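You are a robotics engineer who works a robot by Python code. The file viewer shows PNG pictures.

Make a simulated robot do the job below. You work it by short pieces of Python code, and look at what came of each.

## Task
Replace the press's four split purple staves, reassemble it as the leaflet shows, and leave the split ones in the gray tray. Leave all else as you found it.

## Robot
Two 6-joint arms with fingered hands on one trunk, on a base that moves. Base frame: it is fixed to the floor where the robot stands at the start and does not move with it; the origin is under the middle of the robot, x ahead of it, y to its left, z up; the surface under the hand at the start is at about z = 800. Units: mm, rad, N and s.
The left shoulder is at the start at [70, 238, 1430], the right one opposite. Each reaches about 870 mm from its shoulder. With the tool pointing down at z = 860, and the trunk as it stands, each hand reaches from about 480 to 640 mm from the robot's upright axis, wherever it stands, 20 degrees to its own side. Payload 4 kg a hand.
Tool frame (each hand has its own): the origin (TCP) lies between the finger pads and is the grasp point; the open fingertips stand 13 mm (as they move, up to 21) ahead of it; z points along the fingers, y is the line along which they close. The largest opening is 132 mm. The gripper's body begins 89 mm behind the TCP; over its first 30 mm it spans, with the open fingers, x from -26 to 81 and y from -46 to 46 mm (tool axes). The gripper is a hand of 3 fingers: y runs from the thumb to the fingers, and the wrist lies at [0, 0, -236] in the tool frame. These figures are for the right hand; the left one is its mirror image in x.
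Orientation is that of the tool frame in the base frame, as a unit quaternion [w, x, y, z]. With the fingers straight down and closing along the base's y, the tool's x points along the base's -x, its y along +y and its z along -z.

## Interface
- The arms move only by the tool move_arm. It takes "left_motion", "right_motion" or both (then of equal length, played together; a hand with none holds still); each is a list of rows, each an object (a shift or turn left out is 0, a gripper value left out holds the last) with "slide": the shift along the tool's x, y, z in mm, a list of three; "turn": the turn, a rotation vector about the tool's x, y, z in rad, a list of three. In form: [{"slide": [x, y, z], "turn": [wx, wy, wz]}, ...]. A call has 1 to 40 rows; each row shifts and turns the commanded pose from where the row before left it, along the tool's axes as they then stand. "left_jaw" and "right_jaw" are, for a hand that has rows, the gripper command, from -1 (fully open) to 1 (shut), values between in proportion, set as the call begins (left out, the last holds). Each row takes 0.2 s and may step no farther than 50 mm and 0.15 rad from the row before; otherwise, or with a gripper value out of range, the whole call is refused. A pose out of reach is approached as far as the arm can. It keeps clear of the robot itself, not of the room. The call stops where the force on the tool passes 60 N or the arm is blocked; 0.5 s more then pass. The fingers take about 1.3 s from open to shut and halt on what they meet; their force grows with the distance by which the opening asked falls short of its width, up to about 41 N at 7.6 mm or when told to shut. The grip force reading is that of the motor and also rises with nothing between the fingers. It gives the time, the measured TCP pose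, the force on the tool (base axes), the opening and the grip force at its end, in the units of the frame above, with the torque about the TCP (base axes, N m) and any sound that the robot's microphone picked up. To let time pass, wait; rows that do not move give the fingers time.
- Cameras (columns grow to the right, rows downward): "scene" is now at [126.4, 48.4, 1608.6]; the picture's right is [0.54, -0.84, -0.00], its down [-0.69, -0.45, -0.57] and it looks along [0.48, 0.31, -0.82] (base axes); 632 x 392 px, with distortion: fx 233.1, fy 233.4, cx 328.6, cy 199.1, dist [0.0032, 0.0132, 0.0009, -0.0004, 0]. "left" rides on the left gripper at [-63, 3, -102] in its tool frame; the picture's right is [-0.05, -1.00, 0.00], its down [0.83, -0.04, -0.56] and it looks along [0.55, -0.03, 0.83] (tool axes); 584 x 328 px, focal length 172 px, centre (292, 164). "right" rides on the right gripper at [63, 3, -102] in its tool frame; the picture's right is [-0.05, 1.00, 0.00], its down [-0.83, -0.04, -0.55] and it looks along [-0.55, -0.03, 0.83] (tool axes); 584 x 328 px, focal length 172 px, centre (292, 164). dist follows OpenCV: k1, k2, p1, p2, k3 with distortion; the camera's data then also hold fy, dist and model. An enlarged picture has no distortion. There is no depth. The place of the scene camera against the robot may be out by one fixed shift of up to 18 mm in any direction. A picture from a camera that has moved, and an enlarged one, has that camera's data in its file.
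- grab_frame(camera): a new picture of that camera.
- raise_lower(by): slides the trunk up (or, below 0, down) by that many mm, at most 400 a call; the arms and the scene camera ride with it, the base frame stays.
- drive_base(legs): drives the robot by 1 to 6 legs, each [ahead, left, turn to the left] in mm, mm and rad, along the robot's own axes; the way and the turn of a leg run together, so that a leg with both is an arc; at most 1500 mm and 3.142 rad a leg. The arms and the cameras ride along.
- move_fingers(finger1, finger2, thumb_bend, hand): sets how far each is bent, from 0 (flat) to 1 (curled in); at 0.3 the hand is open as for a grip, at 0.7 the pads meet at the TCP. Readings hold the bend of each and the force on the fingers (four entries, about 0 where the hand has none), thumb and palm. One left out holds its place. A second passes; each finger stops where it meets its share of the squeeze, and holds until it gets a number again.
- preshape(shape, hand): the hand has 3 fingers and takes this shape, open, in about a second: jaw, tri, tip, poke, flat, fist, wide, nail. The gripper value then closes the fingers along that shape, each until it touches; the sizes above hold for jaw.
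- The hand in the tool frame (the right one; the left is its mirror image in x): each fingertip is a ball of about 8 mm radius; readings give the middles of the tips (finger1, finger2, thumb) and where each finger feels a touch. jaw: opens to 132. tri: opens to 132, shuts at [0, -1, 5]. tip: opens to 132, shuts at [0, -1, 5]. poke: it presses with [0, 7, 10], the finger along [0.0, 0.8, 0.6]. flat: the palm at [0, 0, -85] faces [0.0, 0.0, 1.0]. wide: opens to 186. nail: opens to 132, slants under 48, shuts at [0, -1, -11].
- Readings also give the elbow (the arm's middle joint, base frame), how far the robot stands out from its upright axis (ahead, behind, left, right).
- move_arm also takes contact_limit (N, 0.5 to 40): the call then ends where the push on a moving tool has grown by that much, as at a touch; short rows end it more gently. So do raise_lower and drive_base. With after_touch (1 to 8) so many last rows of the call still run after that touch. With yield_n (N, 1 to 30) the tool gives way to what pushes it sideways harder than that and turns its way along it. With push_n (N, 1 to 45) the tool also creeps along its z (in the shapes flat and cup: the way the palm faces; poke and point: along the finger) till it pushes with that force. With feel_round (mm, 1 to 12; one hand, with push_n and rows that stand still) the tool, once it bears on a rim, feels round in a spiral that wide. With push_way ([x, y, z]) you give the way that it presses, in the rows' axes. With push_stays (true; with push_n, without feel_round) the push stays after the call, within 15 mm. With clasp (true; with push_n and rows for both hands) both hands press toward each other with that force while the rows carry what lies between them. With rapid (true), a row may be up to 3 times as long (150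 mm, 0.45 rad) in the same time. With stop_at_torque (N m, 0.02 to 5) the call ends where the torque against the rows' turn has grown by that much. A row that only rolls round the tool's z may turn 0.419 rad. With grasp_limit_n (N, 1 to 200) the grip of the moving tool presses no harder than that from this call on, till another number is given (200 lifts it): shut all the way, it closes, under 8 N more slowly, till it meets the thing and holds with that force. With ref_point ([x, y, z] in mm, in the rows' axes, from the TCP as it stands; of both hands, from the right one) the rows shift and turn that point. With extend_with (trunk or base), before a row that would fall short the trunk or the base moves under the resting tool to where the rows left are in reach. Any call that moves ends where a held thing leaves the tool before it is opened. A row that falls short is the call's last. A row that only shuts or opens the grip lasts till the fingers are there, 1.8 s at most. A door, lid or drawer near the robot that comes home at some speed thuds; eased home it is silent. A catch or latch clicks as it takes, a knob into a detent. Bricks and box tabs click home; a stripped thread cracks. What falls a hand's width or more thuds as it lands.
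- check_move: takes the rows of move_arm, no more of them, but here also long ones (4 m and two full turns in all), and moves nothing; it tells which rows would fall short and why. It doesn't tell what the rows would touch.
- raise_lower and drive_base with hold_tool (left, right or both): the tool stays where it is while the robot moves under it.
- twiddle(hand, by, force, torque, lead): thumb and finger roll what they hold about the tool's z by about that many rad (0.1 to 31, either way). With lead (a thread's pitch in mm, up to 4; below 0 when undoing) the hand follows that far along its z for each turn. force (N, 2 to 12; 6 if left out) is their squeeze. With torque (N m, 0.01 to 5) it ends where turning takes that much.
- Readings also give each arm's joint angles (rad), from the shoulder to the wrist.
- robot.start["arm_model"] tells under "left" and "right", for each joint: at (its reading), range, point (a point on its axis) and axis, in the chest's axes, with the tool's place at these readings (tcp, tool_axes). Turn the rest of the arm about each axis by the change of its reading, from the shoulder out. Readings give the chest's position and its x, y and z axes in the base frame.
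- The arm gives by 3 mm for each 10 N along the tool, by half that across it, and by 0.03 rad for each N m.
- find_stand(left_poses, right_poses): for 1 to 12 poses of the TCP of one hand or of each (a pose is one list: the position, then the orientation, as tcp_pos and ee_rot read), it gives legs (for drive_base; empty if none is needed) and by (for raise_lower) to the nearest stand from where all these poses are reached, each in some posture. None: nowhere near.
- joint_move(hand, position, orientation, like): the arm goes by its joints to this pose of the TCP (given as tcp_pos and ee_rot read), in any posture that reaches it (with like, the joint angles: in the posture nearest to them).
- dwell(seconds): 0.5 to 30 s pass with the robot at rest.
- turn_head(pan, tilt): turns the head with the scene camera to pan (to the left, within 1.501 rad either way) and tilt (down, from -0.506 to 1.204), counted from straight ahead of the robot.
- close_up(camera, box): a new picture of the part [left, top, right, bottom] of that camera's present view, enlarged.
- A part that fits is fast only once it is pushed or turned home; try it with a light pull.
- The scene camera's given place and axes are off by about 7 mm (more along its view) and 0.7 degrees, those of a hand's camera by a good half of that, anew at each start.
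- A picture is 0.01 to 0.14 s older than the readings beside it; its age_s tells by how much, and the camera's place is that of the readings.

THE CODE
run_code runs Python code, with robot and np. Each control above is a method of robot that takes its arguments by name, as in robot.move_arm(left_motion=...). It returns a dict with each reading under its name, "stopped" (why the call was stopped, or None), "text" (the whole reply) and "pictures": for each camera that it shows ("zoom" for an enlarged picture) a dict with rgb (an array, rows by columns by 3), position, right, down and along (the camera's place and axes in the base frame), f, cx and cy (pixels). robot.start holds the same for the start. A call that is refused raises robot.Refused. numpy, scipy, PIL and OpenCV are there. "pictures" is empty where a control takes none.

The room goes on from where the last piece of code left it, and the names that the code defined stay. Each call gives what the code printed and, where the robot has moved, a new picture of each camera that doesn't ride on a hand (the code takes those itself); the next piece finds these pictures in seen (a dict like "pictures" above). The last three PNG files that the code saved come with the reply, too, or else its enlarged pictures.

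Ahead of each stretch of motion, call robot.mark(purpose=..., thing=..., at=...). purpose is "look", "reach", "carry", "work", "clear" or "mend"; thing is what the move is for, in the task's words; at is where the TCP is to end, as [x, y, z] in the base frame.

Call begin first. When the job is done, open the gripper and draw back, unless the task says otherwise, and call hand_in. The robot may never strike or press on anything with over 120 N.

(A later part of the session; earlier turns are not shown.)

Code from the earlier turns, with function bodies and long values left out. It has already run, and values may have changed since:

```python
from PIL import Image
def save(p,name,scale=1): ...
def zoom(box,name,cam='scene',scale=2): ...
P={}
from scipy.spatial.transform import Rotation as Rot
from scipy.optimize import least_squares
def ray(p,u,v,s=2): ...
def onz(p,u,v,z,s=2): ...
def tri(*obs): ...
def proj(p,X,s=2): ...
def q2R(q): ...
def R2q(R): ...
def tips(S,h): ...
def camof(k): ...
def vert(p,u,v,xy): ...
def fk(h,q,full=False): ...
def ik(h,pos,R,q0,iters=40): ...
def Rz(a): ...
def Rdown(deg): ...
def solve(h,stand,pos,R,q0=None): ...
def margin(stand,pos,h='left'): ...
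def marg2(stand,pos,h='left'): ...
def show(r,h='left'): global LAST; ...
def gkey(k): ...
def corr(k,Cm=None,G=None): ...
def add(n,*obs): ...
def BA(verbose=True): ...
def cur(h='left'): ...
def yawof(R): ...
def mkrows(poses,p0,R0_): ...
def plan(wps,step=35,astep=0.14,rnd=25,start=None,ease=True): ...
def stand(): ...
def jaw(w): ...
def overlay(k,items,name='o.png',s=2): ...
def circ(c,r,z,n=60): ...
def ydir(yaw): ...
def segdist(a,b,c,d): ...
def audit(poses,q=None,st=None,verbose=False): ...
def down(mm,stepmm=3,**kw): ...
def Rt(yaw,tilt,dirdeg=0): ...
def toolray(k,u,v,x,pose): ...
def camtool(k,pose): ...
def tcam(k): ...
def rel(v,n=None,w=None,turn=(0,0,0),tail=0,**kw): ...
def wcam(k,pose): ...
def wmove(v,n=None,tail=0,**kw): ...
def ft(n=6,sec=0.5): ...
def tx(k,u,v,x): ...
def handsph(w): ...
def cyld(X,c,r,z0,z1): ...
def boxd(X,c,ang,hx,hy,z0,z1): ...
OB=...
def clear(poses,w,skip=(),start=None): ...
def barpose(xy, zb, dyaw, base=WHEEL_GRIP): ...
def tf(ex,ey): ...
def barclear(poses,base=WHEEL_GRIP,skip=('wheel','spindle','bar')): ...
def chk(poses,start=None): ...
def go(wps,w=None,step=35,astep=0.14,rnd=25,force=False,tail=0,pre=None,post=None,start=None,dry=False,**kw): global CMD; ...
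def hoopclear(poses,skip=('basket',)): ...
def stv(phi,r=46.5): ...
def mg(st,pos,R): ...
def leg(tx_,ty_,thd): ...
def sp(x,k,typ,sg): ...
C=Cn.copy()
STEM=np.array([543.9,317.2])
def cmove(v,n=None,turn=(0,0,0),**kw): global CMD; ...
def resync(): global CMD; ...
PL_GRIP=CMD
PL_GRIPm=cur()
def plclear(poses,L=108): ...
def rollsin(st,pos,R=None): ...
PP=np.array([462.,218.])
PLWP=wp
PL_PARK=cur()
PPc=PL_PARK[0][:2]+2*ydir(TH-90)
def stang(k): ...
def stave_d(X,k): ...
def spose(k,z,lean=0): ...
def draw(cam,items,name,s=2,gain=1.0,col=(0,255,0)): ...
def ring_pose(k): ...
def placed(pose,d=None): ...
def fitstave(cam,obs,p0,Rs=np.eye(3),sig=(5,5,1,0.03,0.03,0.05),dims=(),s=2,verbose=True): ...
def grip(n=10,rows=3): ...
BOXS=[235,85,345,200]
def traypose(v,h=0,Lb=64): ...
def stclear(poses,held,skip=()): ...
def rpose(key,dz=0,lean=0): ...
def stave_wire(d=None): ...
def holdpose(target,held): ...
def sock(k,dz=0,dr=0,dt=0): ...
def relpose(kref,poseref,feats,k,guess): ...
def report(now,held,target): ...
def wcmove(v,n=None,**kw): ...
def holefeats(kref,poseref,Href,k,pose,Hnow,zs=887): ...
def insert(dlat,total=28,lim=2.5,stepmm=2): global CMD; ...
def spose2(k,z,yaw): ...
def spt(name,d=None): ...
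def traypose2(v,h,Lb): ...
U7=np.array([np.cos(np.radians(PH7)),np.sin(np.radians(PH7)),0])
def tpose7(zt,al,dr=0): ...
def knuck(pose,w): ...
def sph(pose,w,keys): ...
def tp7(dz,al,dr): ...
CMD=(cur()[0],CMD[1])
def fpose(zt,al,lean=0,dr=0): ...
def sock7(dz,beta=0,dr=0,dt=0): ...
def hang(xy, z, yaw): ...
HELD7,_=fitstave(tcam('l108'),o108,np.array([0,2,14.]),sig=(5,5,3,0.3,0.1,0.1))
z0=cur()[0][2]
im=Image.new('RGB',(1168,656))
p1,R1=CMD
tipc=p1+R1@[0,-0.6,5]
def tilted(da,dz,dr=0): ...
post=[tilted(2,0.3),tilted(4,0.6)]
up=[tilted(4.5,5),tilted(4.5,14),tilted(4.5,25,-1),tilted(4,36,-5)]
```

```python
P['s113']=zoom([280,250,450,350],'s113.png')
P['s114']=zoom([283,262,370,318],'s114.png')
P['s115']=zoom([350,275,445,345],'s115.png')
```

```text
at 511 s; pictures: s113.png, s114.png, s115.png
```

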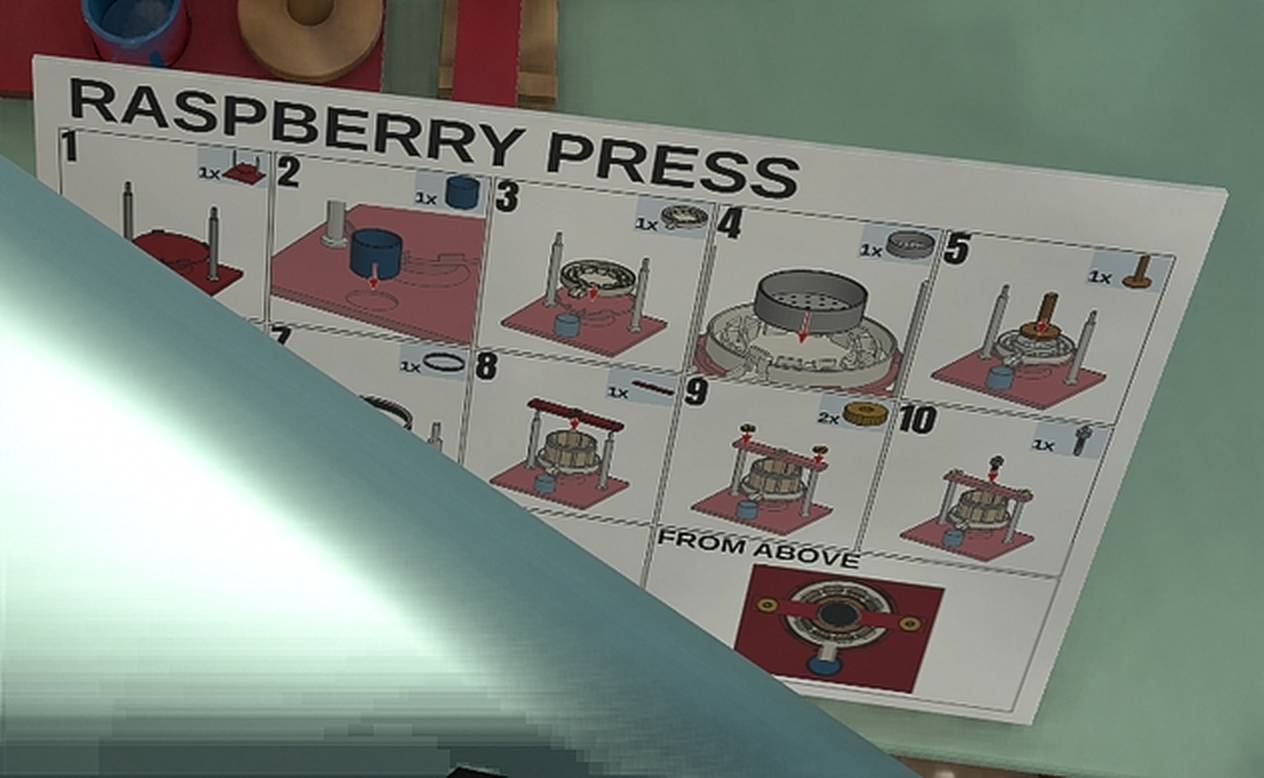

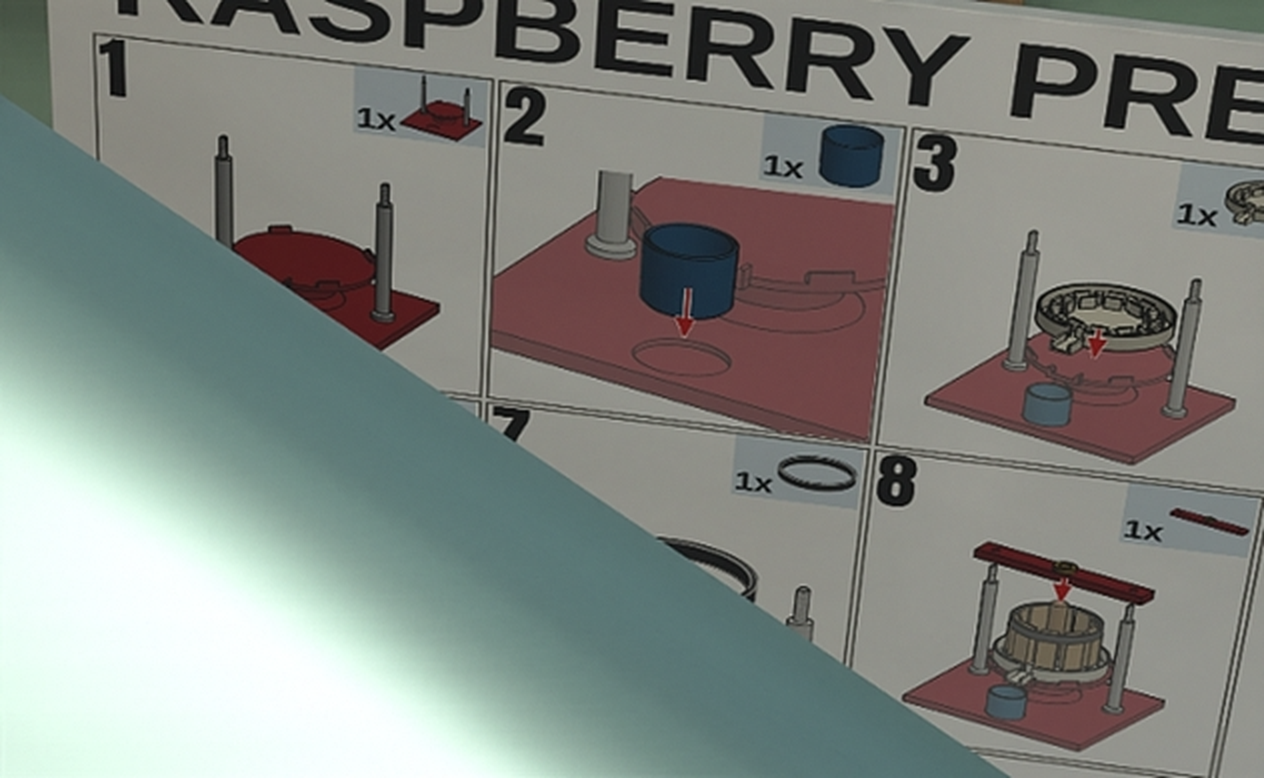

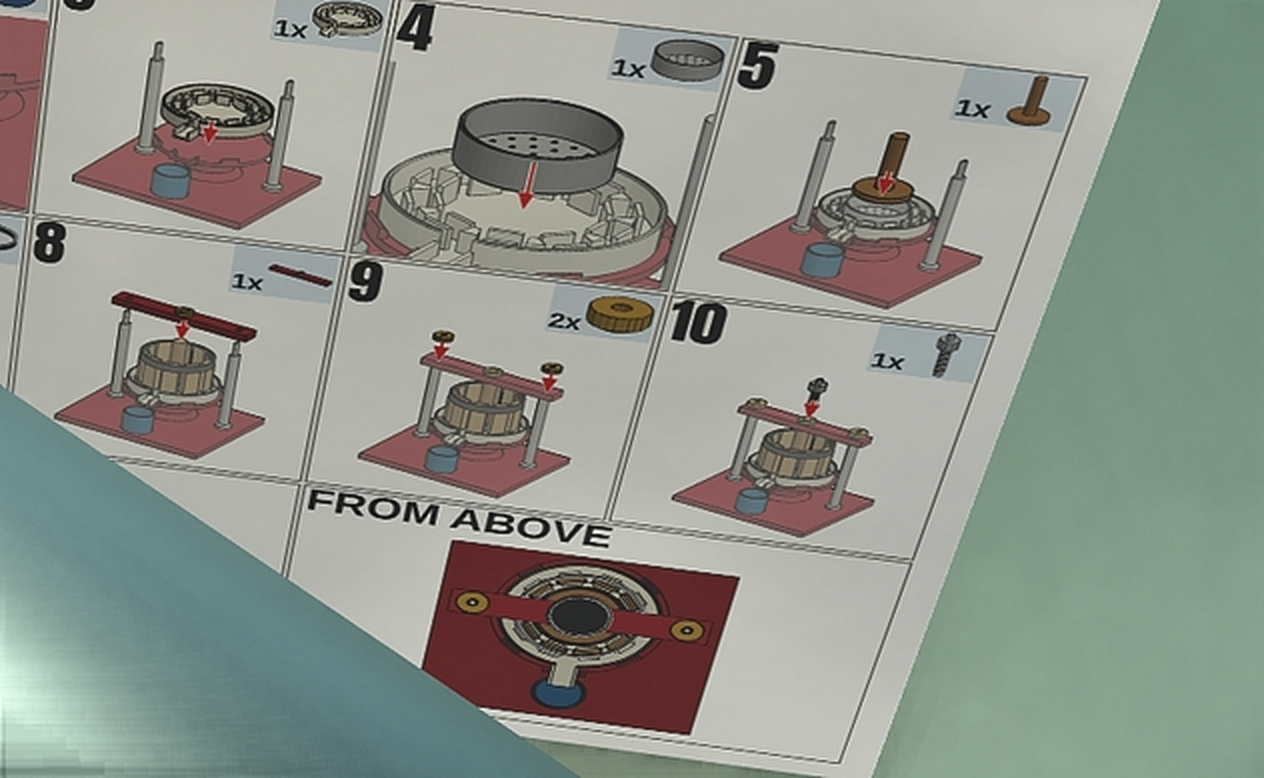

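```python
RPL=Rdown(-80.7)
wps=[([520,282,1002],Rt(-150,9,279)),([478,250,992],Rt(-110,3,279)),([461.5,218.3,958],RPL),([461.5,218.3,927],RPL)]
poses=go(wps,step=20,astep=0.14,rnd=15,dry=True,start=CMD)
clear(poses,[44],start=CMD); clear(poses[:2],[25],start=CMD)
```

```text
audit: n 15 err 0.0000 roll min 0.06 elbow min 1.70 pitch min -1.78 q6 -0.95..0.51 leaflet 90
clear: {'postR': (8.4, 0), 'st7': (19.7, 5), 'st6': (18.3, 6), 'st5': (13.2, 4), 'st4': (15.8, 3), 'plunger': (12.1, 13), 'pan': (22.8, 14)}
clear: {'postR': (12.5, 0), 'st6': (22.6, 1), 'st8': (24.2, 0), 'st7': (21.3, 1), 'st5': (23.8, 1)}
at 511 s; pictures: scene
```

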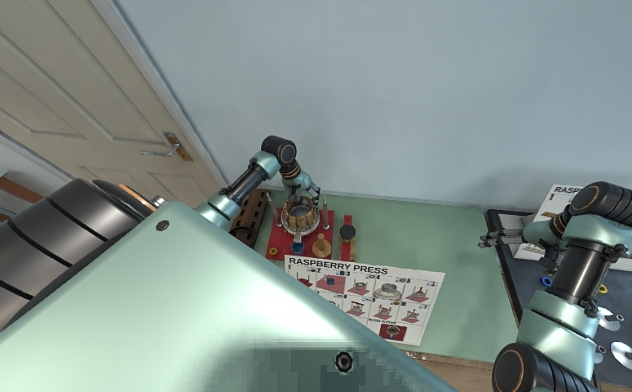

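```python
robot.mark(purpose='reach',thing='plunger',at=[461.5,218.3,927])
r=go(wps,w=44,step=20,astep=0.14,rnd=15,start=CMD)
P['l116']=zoom([170,30,410,230],'l116.png','left')
a=np.asarray(P['l116']['rgb']).astype(float); b=np.asarray(P['l54']['rgb']).astype(float)
Image.fromarray(((a+b)/2).astype(np.uint8)).resize((1168,656),Image.LANCZOS).save('o.png')
P['s116']=zoom([278,190,324,240],'s116.png')
```

```text
audit: n 15 err 0.0000 roll min 0.06 elbow min 1.70 pitch min -1.78 q6 -0.95..0.51 leaflet 90
t 514.6 stop None | tcp [461.7, 217.1, 929.1] yaw -81.1 z [0.0, 0.0, -1.0] F [0.2, 0.5, 0.4] T [0.02, -0.02, 0.02] w 43.4 ff 0.0 q [-0.122, 0.052, 0.0, 1.772, 0.052, -1.648, 0.497] chest [23.7, 101.0, 1491.0]
    ["left joints allow a turn about the tool's z of: [3.491, -2.443]"]
at 515 s; pictures: scene, l116.png, o.png, s116.png
```

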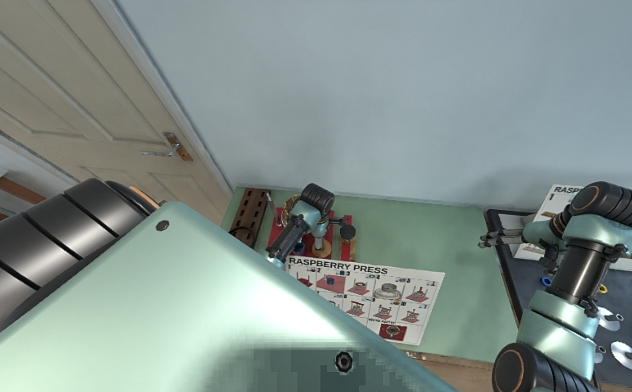

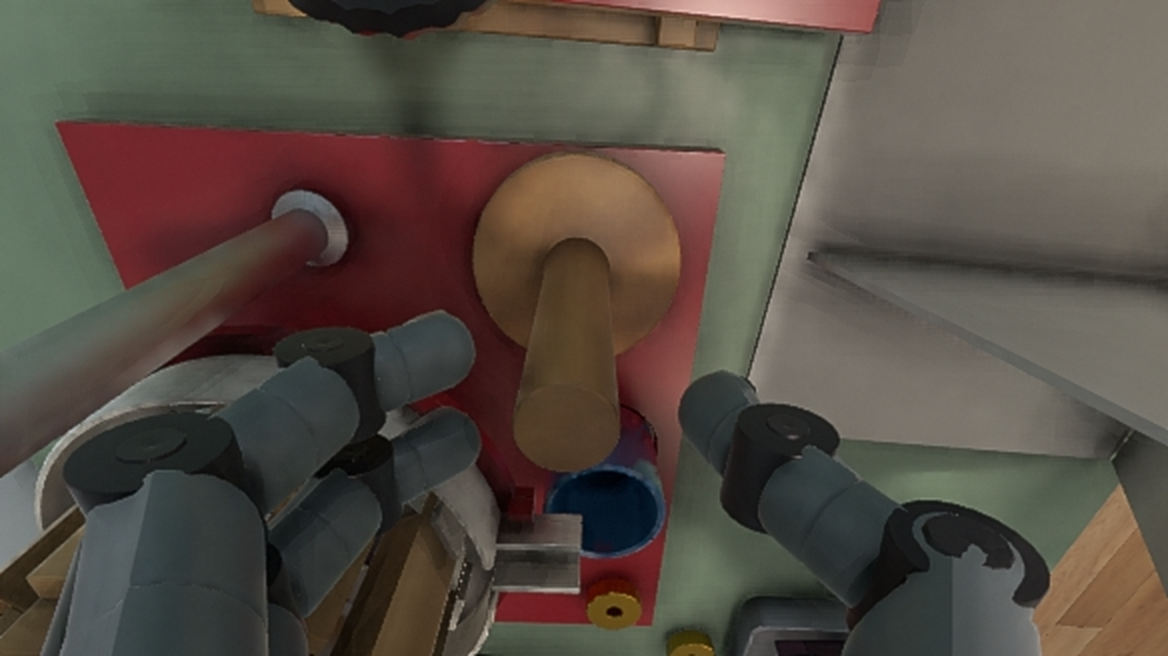

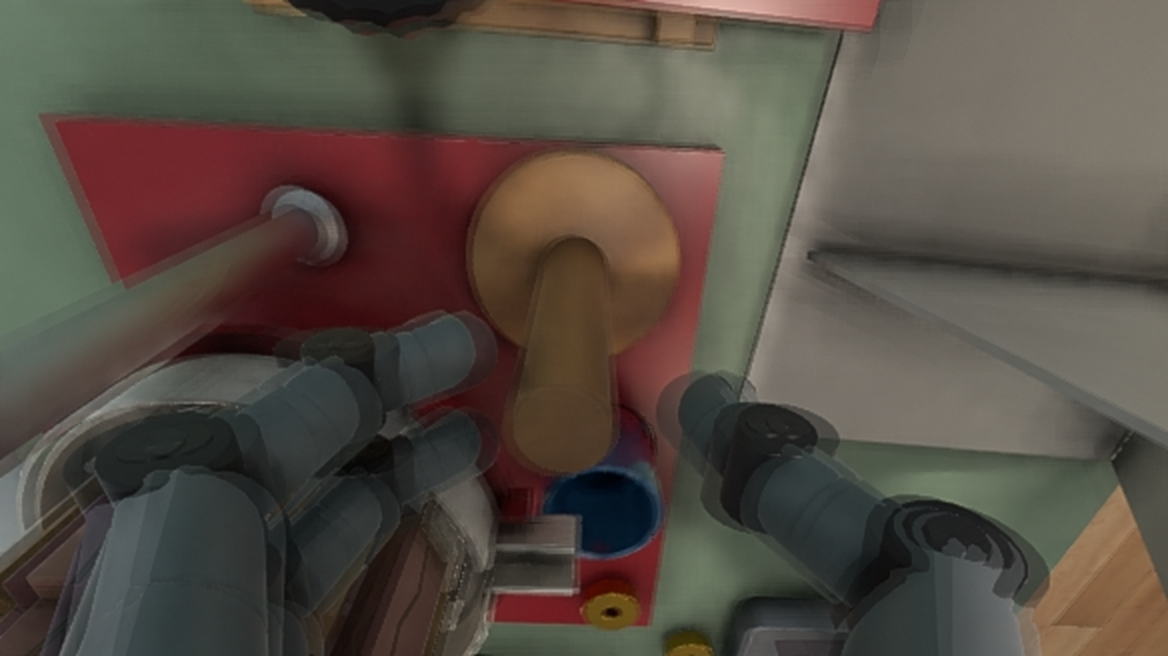

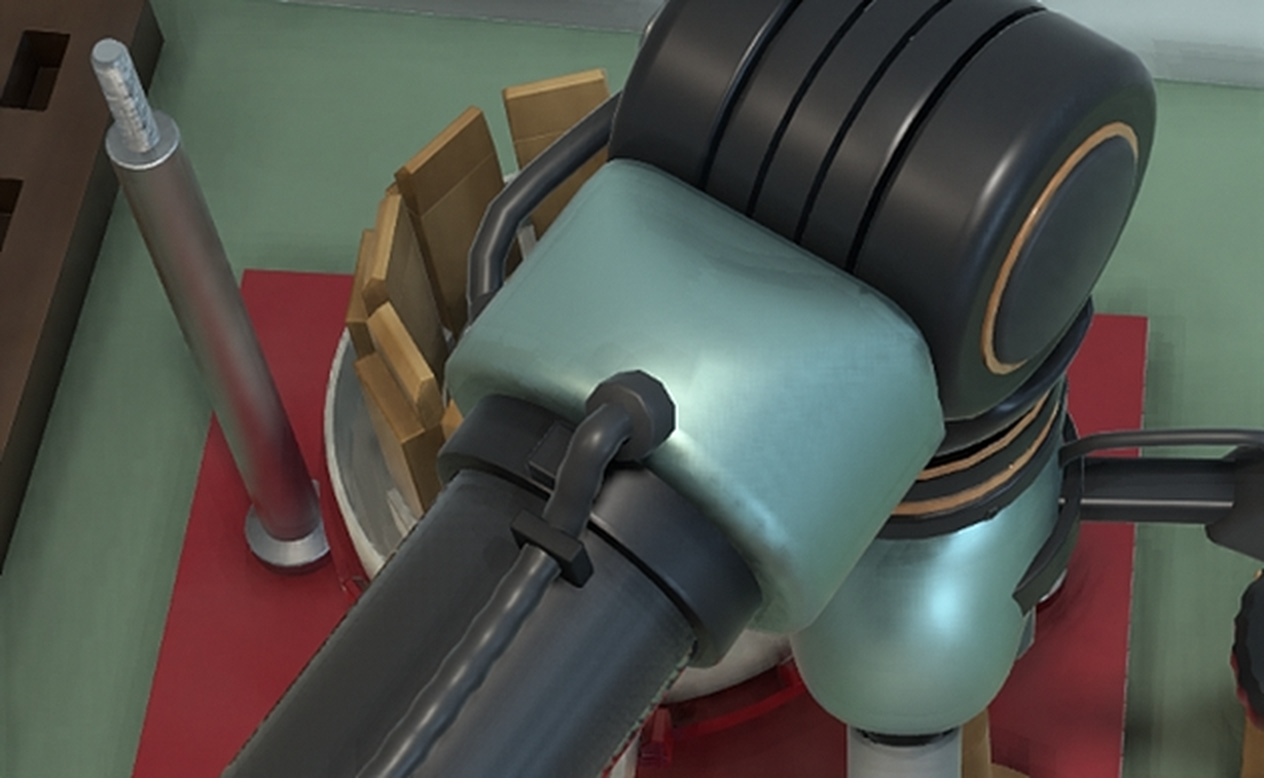

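```python
r=cmove((0,-1.6,2.0),n=1,tail=3,left_jaw=1,grasp_limit_n=14); print(r['left_fingertips'],r['left_touch'],r['left_finger forces'],r.get('left_mean force'))
OB.pop('plunger',None)
PLT=np.array([543.4,318.3])   # TCP over the sieve's middle
cw=CMD[0]
wps=[([cw[0],cw[1],960],RPL),PLWP[2],PLWP[1],([*PLT,1096],RPL),([*PLT,1040],RPL)]
poses=go(wps,step=22,astep=0.1,rnd=18,dry=True,start=CMD)
plclear([CMD]+poses,111); clear(poses,[18],start=CMD)
P['l117']=zoom([170,30,410,230],'l117.png','left')
```

```text
t 515.9 stop None | tcp [459.3, 216.0, 924.6] yaw -81.1 z [0.0, 0.0, -1.0] F [-0.3, 0.2, 1.2] T [0.01, 0.02, -0.01] w 12.2 ff 0.2 q [-0.127, 0.049, 0.0, 1.766, 0.049, -1.637, 0.496] chest [23.6, 101.0, 1491.0]
    ["left joints allow a turn about the tool's z of: [3.491, -2.443]"]
[[-11.8, 16.6, 6.2], [12.1, 14.5, 5.5], [-0.5, -15.1, 4.5]] [[-7.4, 12.1, 6.0], [5.9, 10.5, 5.7], [-1.5, -8.5, 5.1]] [0.5, 1.3, 0.1, 0.1, 1.6, 0.0] [-0.12, 0.17, 0.07]
audit: n 16 err 0.0001 roll min 0.06 elbow min 1.79 pitch min -1.96 q6 0.51..0.77 leaflet 95
plunger clear {'cup': (25.1, 3), 'st6': (9.0, 13), 'st5': (9.2, 13), 'st7': (9.1, 13), 'postR': (24.3, 9), 'st4': (9.5, 13), 'st8': (8.5, 14), 'st3': (9.2, 13), 'st9': (7.1, 13), 'st2': (7.8, 14), 'st0': (6.4, 13), 'st1': (6.7, 14), 'sieve': (17.0, 15)}
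clear: {'st6': (25.9, 0)}
at 516 s; pictures: scene, l117.png
```

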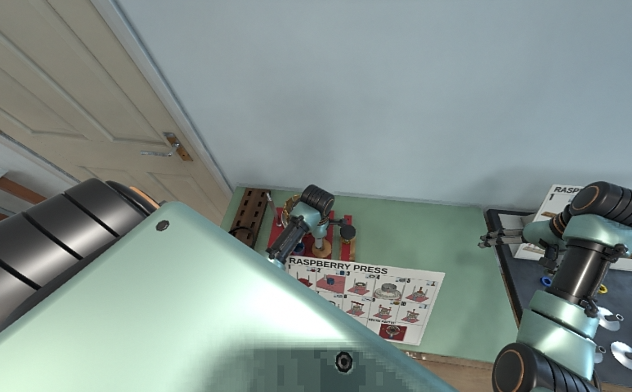

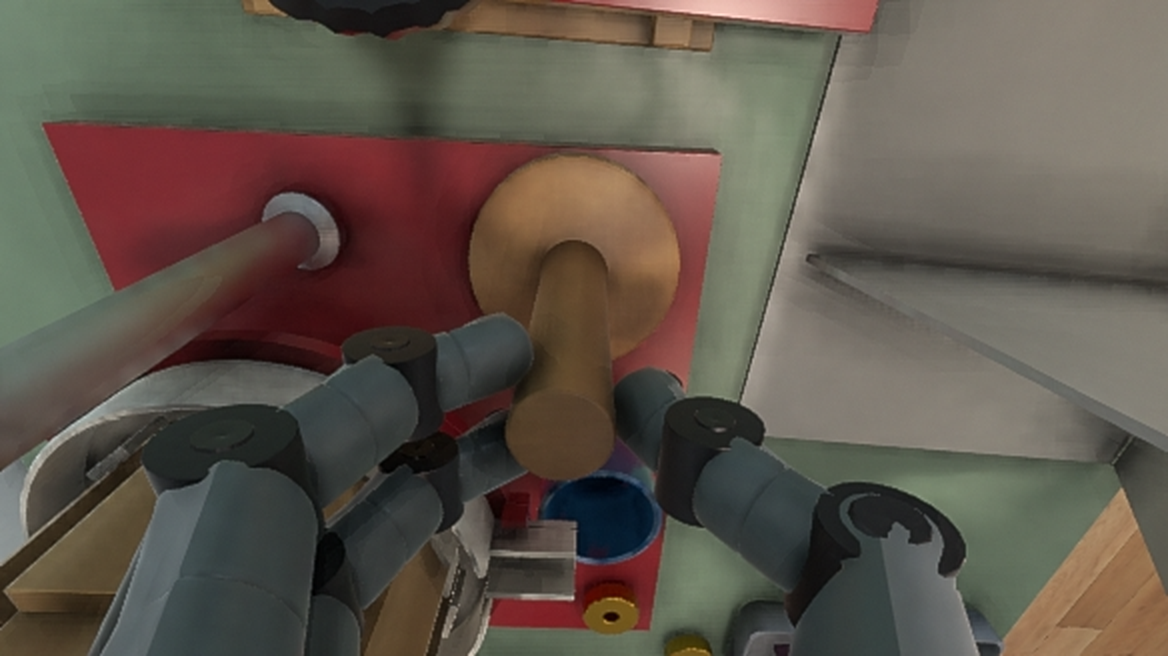

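```python
wps=[([cw[0],cw[1],960],RPL),PLWP[2],PLWP[1],([*PLT,1093],RPL)]
robot.mark(purpose='carry',thing='plunger',at=[*map(float,PLT),992.0])
r=go(wps,step=22,astep=0.1,rnd=18,start=CMD,pre=[CMD]); print(r['left_fingertips'],r['left_finger forces'])
P['l118']=zoom([200,50,380,210],'l118.png','left')
P['s118']=zoom([278,180,324,240],'s118.png')
```

```text
audit: n 15 err 0.0001 roll min 0.06 elbow min 1.76 pitch min -1.96 q6 0.50..0.77 leaflet 89
t 520.0 stop None | tcp [545.5, 313.3, 1091.4] yaw -80.7 z [0.002, -0.001, -1.0] F [0.5, 0.1, 0.1] T [0.01, 0.02, 0.01] w 11.5 ff 13.9 q [0.096, 0.604, 0.0, 1.934, 0.656, -1.955, 0.714] chest [24.4, 101.7, 1491.0]
    ["left joints allow a turn about the tool's z of: [3.665, -2.269]"]
[[-12.1, 15.3, 5.3], [12.3, 14.5, 5.5], [-0.3, -12.7, 4.0]] [7.8, 7.1, 0.0, 0.0, 12.3, 0.0]
at 520 s; pictures: scene, l118.png, s118.png
```

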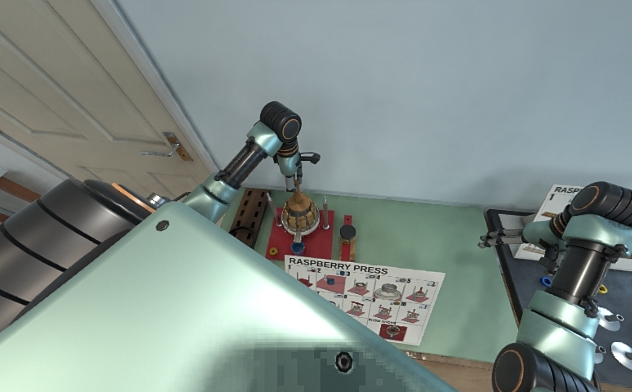

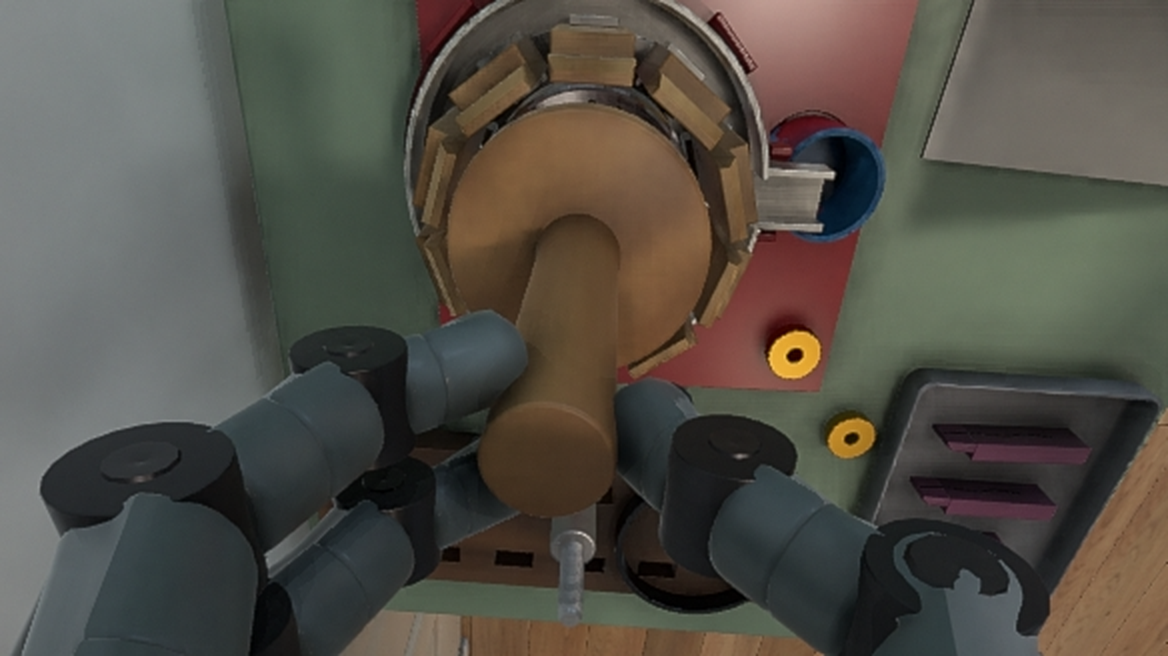

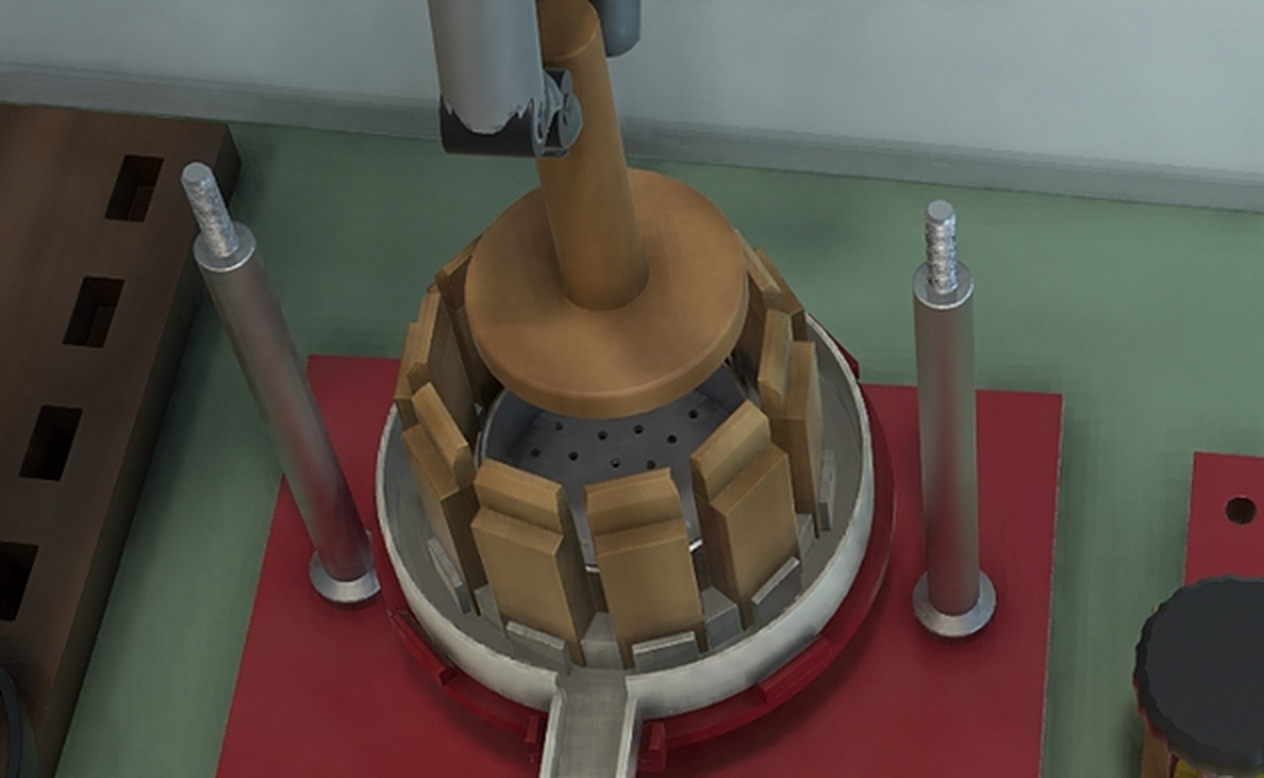

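```python
now=cur(); cw_=wcam('l118',now)
# ring from stave corners (inner top corners), disc from its outline
pts=[(550,81),(632,85),(466,137),(537,78),(650,96),(717,150),(437,228),(457,155)]
X=np.array([onz(cw_,u,v,970) for u,v in pts]); rr=np.hypot(44.8,11.25)
o=least_squares(lambda c:np.linalg.norm(X[:,:2]-c,axis=1)-rr,C); print('ring centre',o.x,np.round(o.fun,1)); RCn=o.x
dp=[(448,235),(711,240),(580,108),(487,140),(675,145),(697,298),(465,300)]
for zt in (99,103):
    X=np.array([onz(cw_,u,v,now[0][2]-zt) for u,v in dp])
    o=least_squares(lambda c:np.linalg.norm(X[:,:2]-c[:2],axis=1)-c[2],[*C,35]); print(zt,'disc',o.x,np.round(o.fun,1))
top=onz(cw_,546,459,now[0][2]+8.5); print('stem top',top)
draw(cw_,[circ(o.x[:2],o.x[2],now[0][2]-103),circ(RCn,44.8,970)],'o.png')
```

```text
ring centre [543.88 314.73] [-0.2 -0.4  0.   1.4 -1.1  0.9  0.3 -0.5]
99 disc [546.28 310.89  37.16] [ 0.1 -0.  -0.7  0.4  0.4 -0.  -0.1]
103 disc [546.1  312.06  37.9 ] [ 0.1 -0.  -0.7  0.4  0.4 -0.  -0.2]
stem top [ 549.62  312.42 1099.9 ]
at 520 s; pictures: o.png
```

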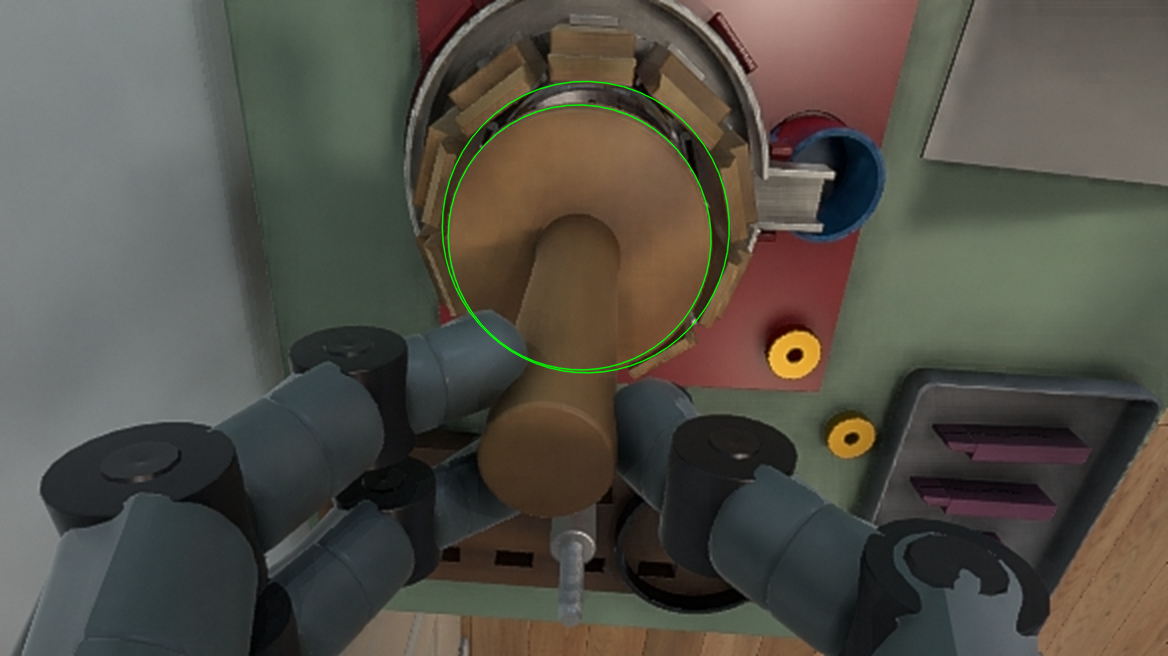

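```python
p1=CMD[0]+[-2.3,3.0,-12]; p2=CMD[0]+[-2.3,3.0,-62]
r=go([(p1,RPL),(p2,RPL)],step=12,rnd=4,start=CMD)
P['l119']=zoom([245,65,335,155],'l119.png','left')
P['s119']=zoom([284,195,318,229],'s119.png')
```

```text
audit: n 7 err 0.0000 roll min 0.54 elbow min 1.81 pitch min -1.94 q6 0.62..0.71 leaflet 204
t 521.9 stop None | tcp [542.2, 318.3, 1030.4] yaw -80.7 z [0.002, -0.001, -1.0] F [0.1, 0.0, -1.4] T [-0.01, -0.02, 0.0] w 11.7 ff 14.0 q [0.026, 0.532, 0.0, 1.822, 0.552, -1.808, 0.625] chest [24.3, 101.5, 1491.0]
    ["left joints allow a turn about the tool's z of: [3.491, -2.269]"]
at 522 s; pictures: scene, l119.png, s119.png
```

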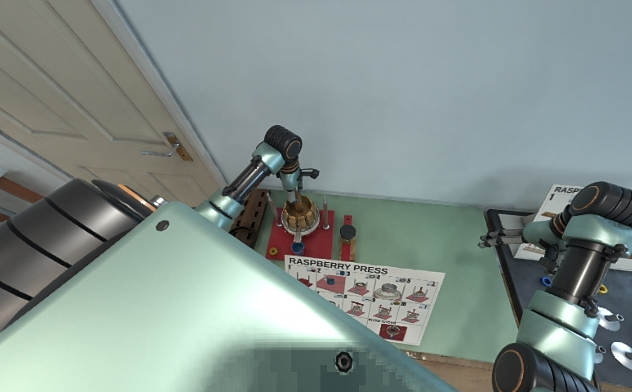

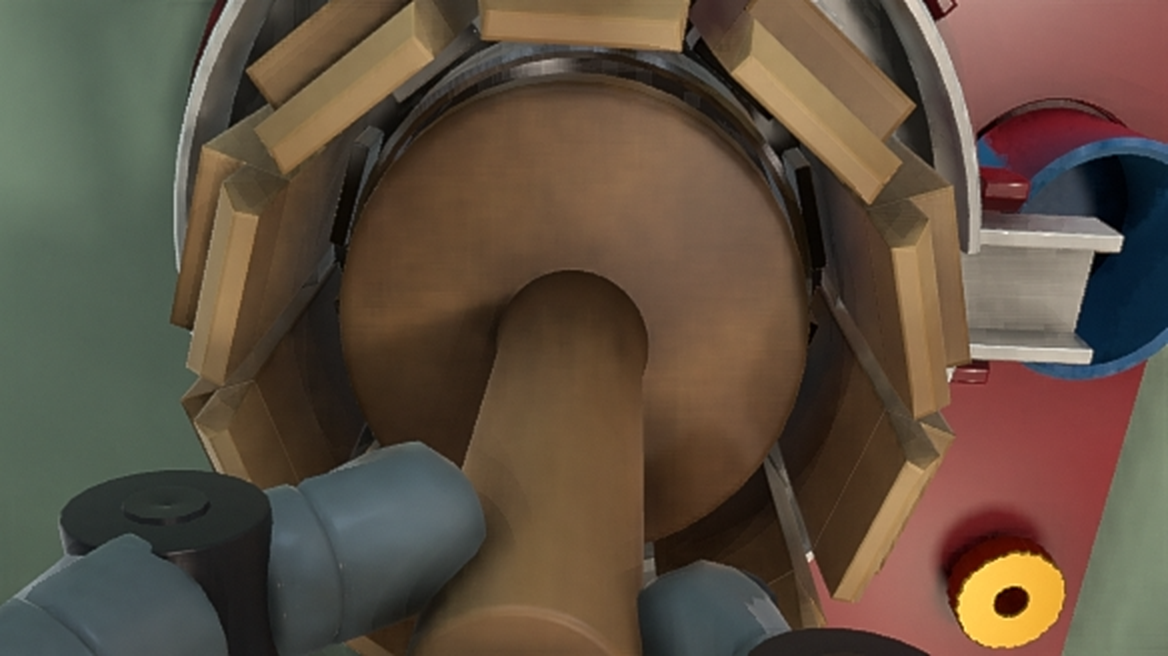

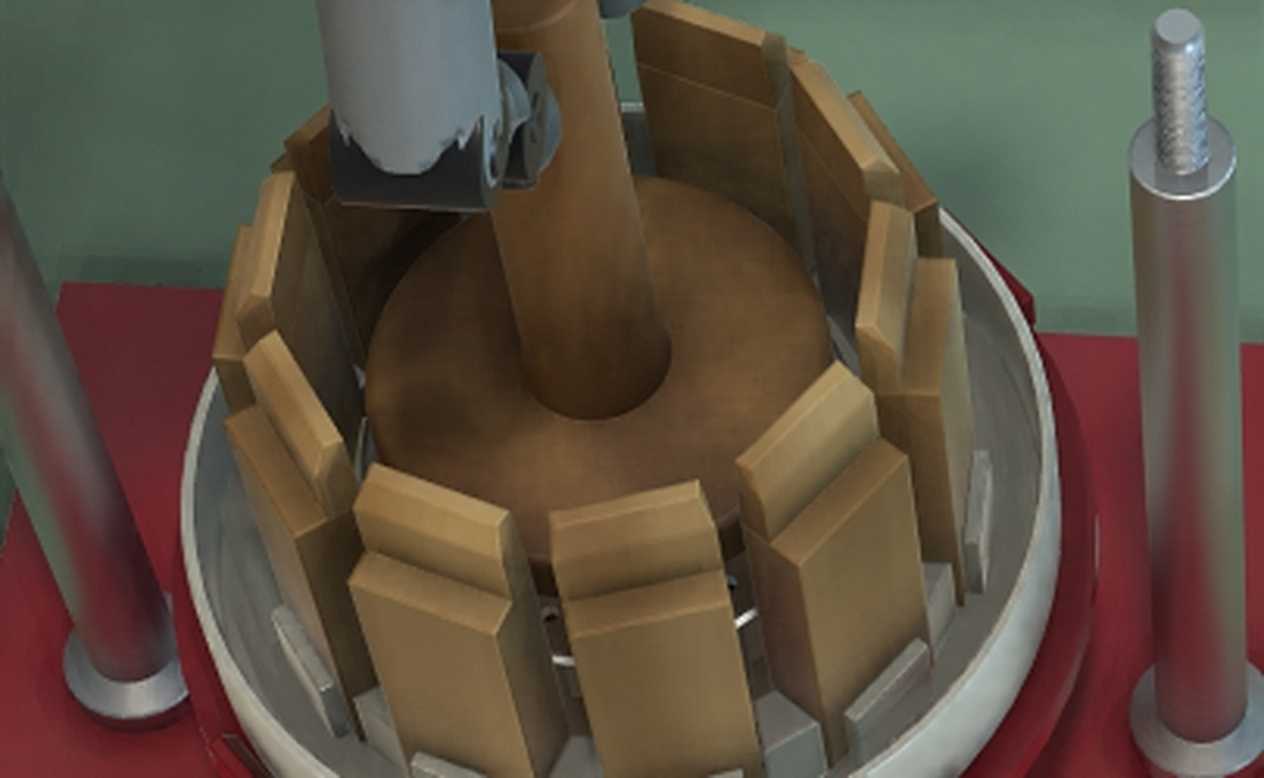

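```python
now=cur(); cw_=wcam('l119',now)
pts=[(482,39),(683,52),(284,175),(437,59),(733,76),(870,205),(222,386),(258,213),(892,247),(915,420),(829,598)]
X=np.array([onz(cw_,u,v,970) for u,v in pts])
o=least_squares(lambda c:np.linalg.norm(X[:,:2]-c[:2],axis=1)-c[2],[*C,rr]); print('ring centre',o.x,np.round(o.fun,1)); RCn=o.x[:2]
dp=[(341,310),(808,320),(575,83),(410,145),(745,160),(772,455),(375,435),(690,529)]
for zt in (97,99,101):
    X=np.array([onz(cw_,u,v,now[0][2]-zt) for u,v in dp])
    od=least_squares(lambda c:np.linalg.norm(X[:,:2]-c[:2],axis=1)-c[2],[*C,35]); print(zt,'disc',od.x,np.round(od.fun,1))
draw(cw_,[circ(RCn,41,914),circ(RCn,39.5,914),circ(od.x[:2],od.x[2],now[0][2]-101),circ(od.x[:2],od.x[2],now[0][2]-110)],'o.png',gain=1.5)
P['l120']=zoom([270,68,315,94],'l120.png','left')
```

```text
ring centre [543.25 315.95  46.09] [ 0.3  0.  -0.1 -0.3 -0.2  0.   0.   0.2  0.1  0.2 -0.2]
97 disc [542.93 316.4   37.13] [-0.  -0.4  0.   0.5 -0.2  0.3 -0.5  0.3]
99 disc [542.84 317.    37.5 ] [-0.  -0.4  0.   0.5 -0.2  0.3 -0.5  0.3]
101 disc [542.75 317.6   37.88] [-0.  -0.4  0.   0.5 -0.2  0.3 -0.5  0.3]
at 522 s; pictures: o.png, l120.png
```

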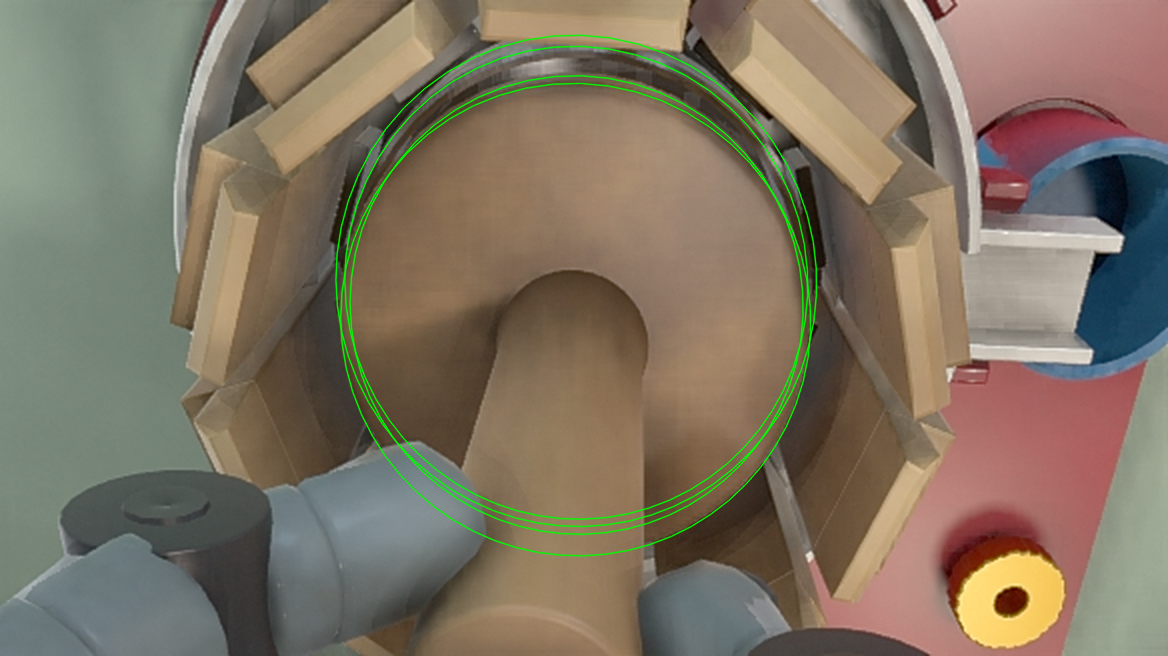

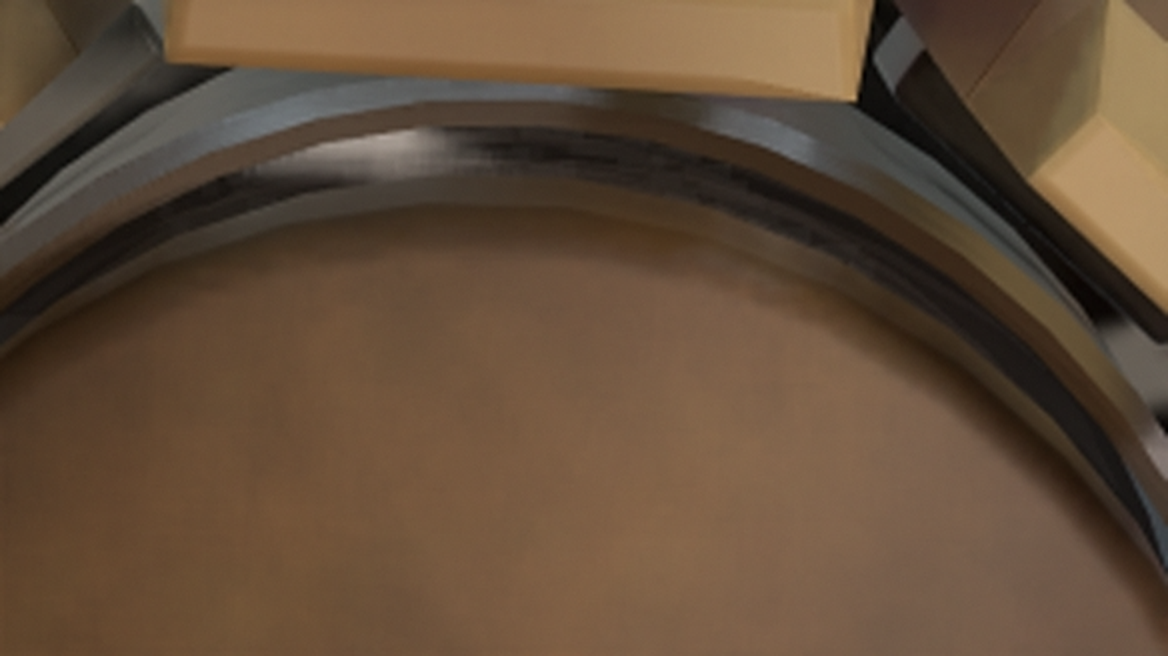

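```python
robot.mark(purpose='work',thing='plunger',at=[*map(float,CMD[0][:2]),991.5])
z0=cur()[0][2]
r=insert([0.3,-0.6,0],total=45,lim=2.5,stepmm=3)
print('went down',z0-cur()[0][2])
P['l121']=zoom([170,30,410,230],'l121.png','left')
a=np.asarray(P['l121']['rgb']).astype(float); b=np.asarray(P['l50']['rgb']).astype(float)
Image.fromarray(((a+b)/2).astype(np.uint8)).resize((1168,656),Image.LANCZOS).save('o.png')
```

```text
t 525.4 stop stopped in row 15 (left hand): the force on the tool changed by as much as was asked; the commanded pose now lies on the row's line, as far along as the tool got | tcp [542.3, 318.8, 990.8] yaw -80.7 z [0.002, -0.001, -1.0] F [-0.1, -0.2, -0.7] T [-0.02, 0.0, -0.02] w 11.9 ff 14.2 q [0.012, 0.476, 0.0, 1.728, 0.482, -1.717, 0.567] chest [24.3, 100.9, 1492.1]
    ["left joints allow a turn about the tool's z of: [3.491, -2.443]", "stopped in row 15 (left hand): the force on the tool changed by as much as was asked; the commanded pose now lies on the row's line, as far along as the tool got"]
went down 39.600000000000136
at 525 s; pictures: scene, l121.png, o.png
```

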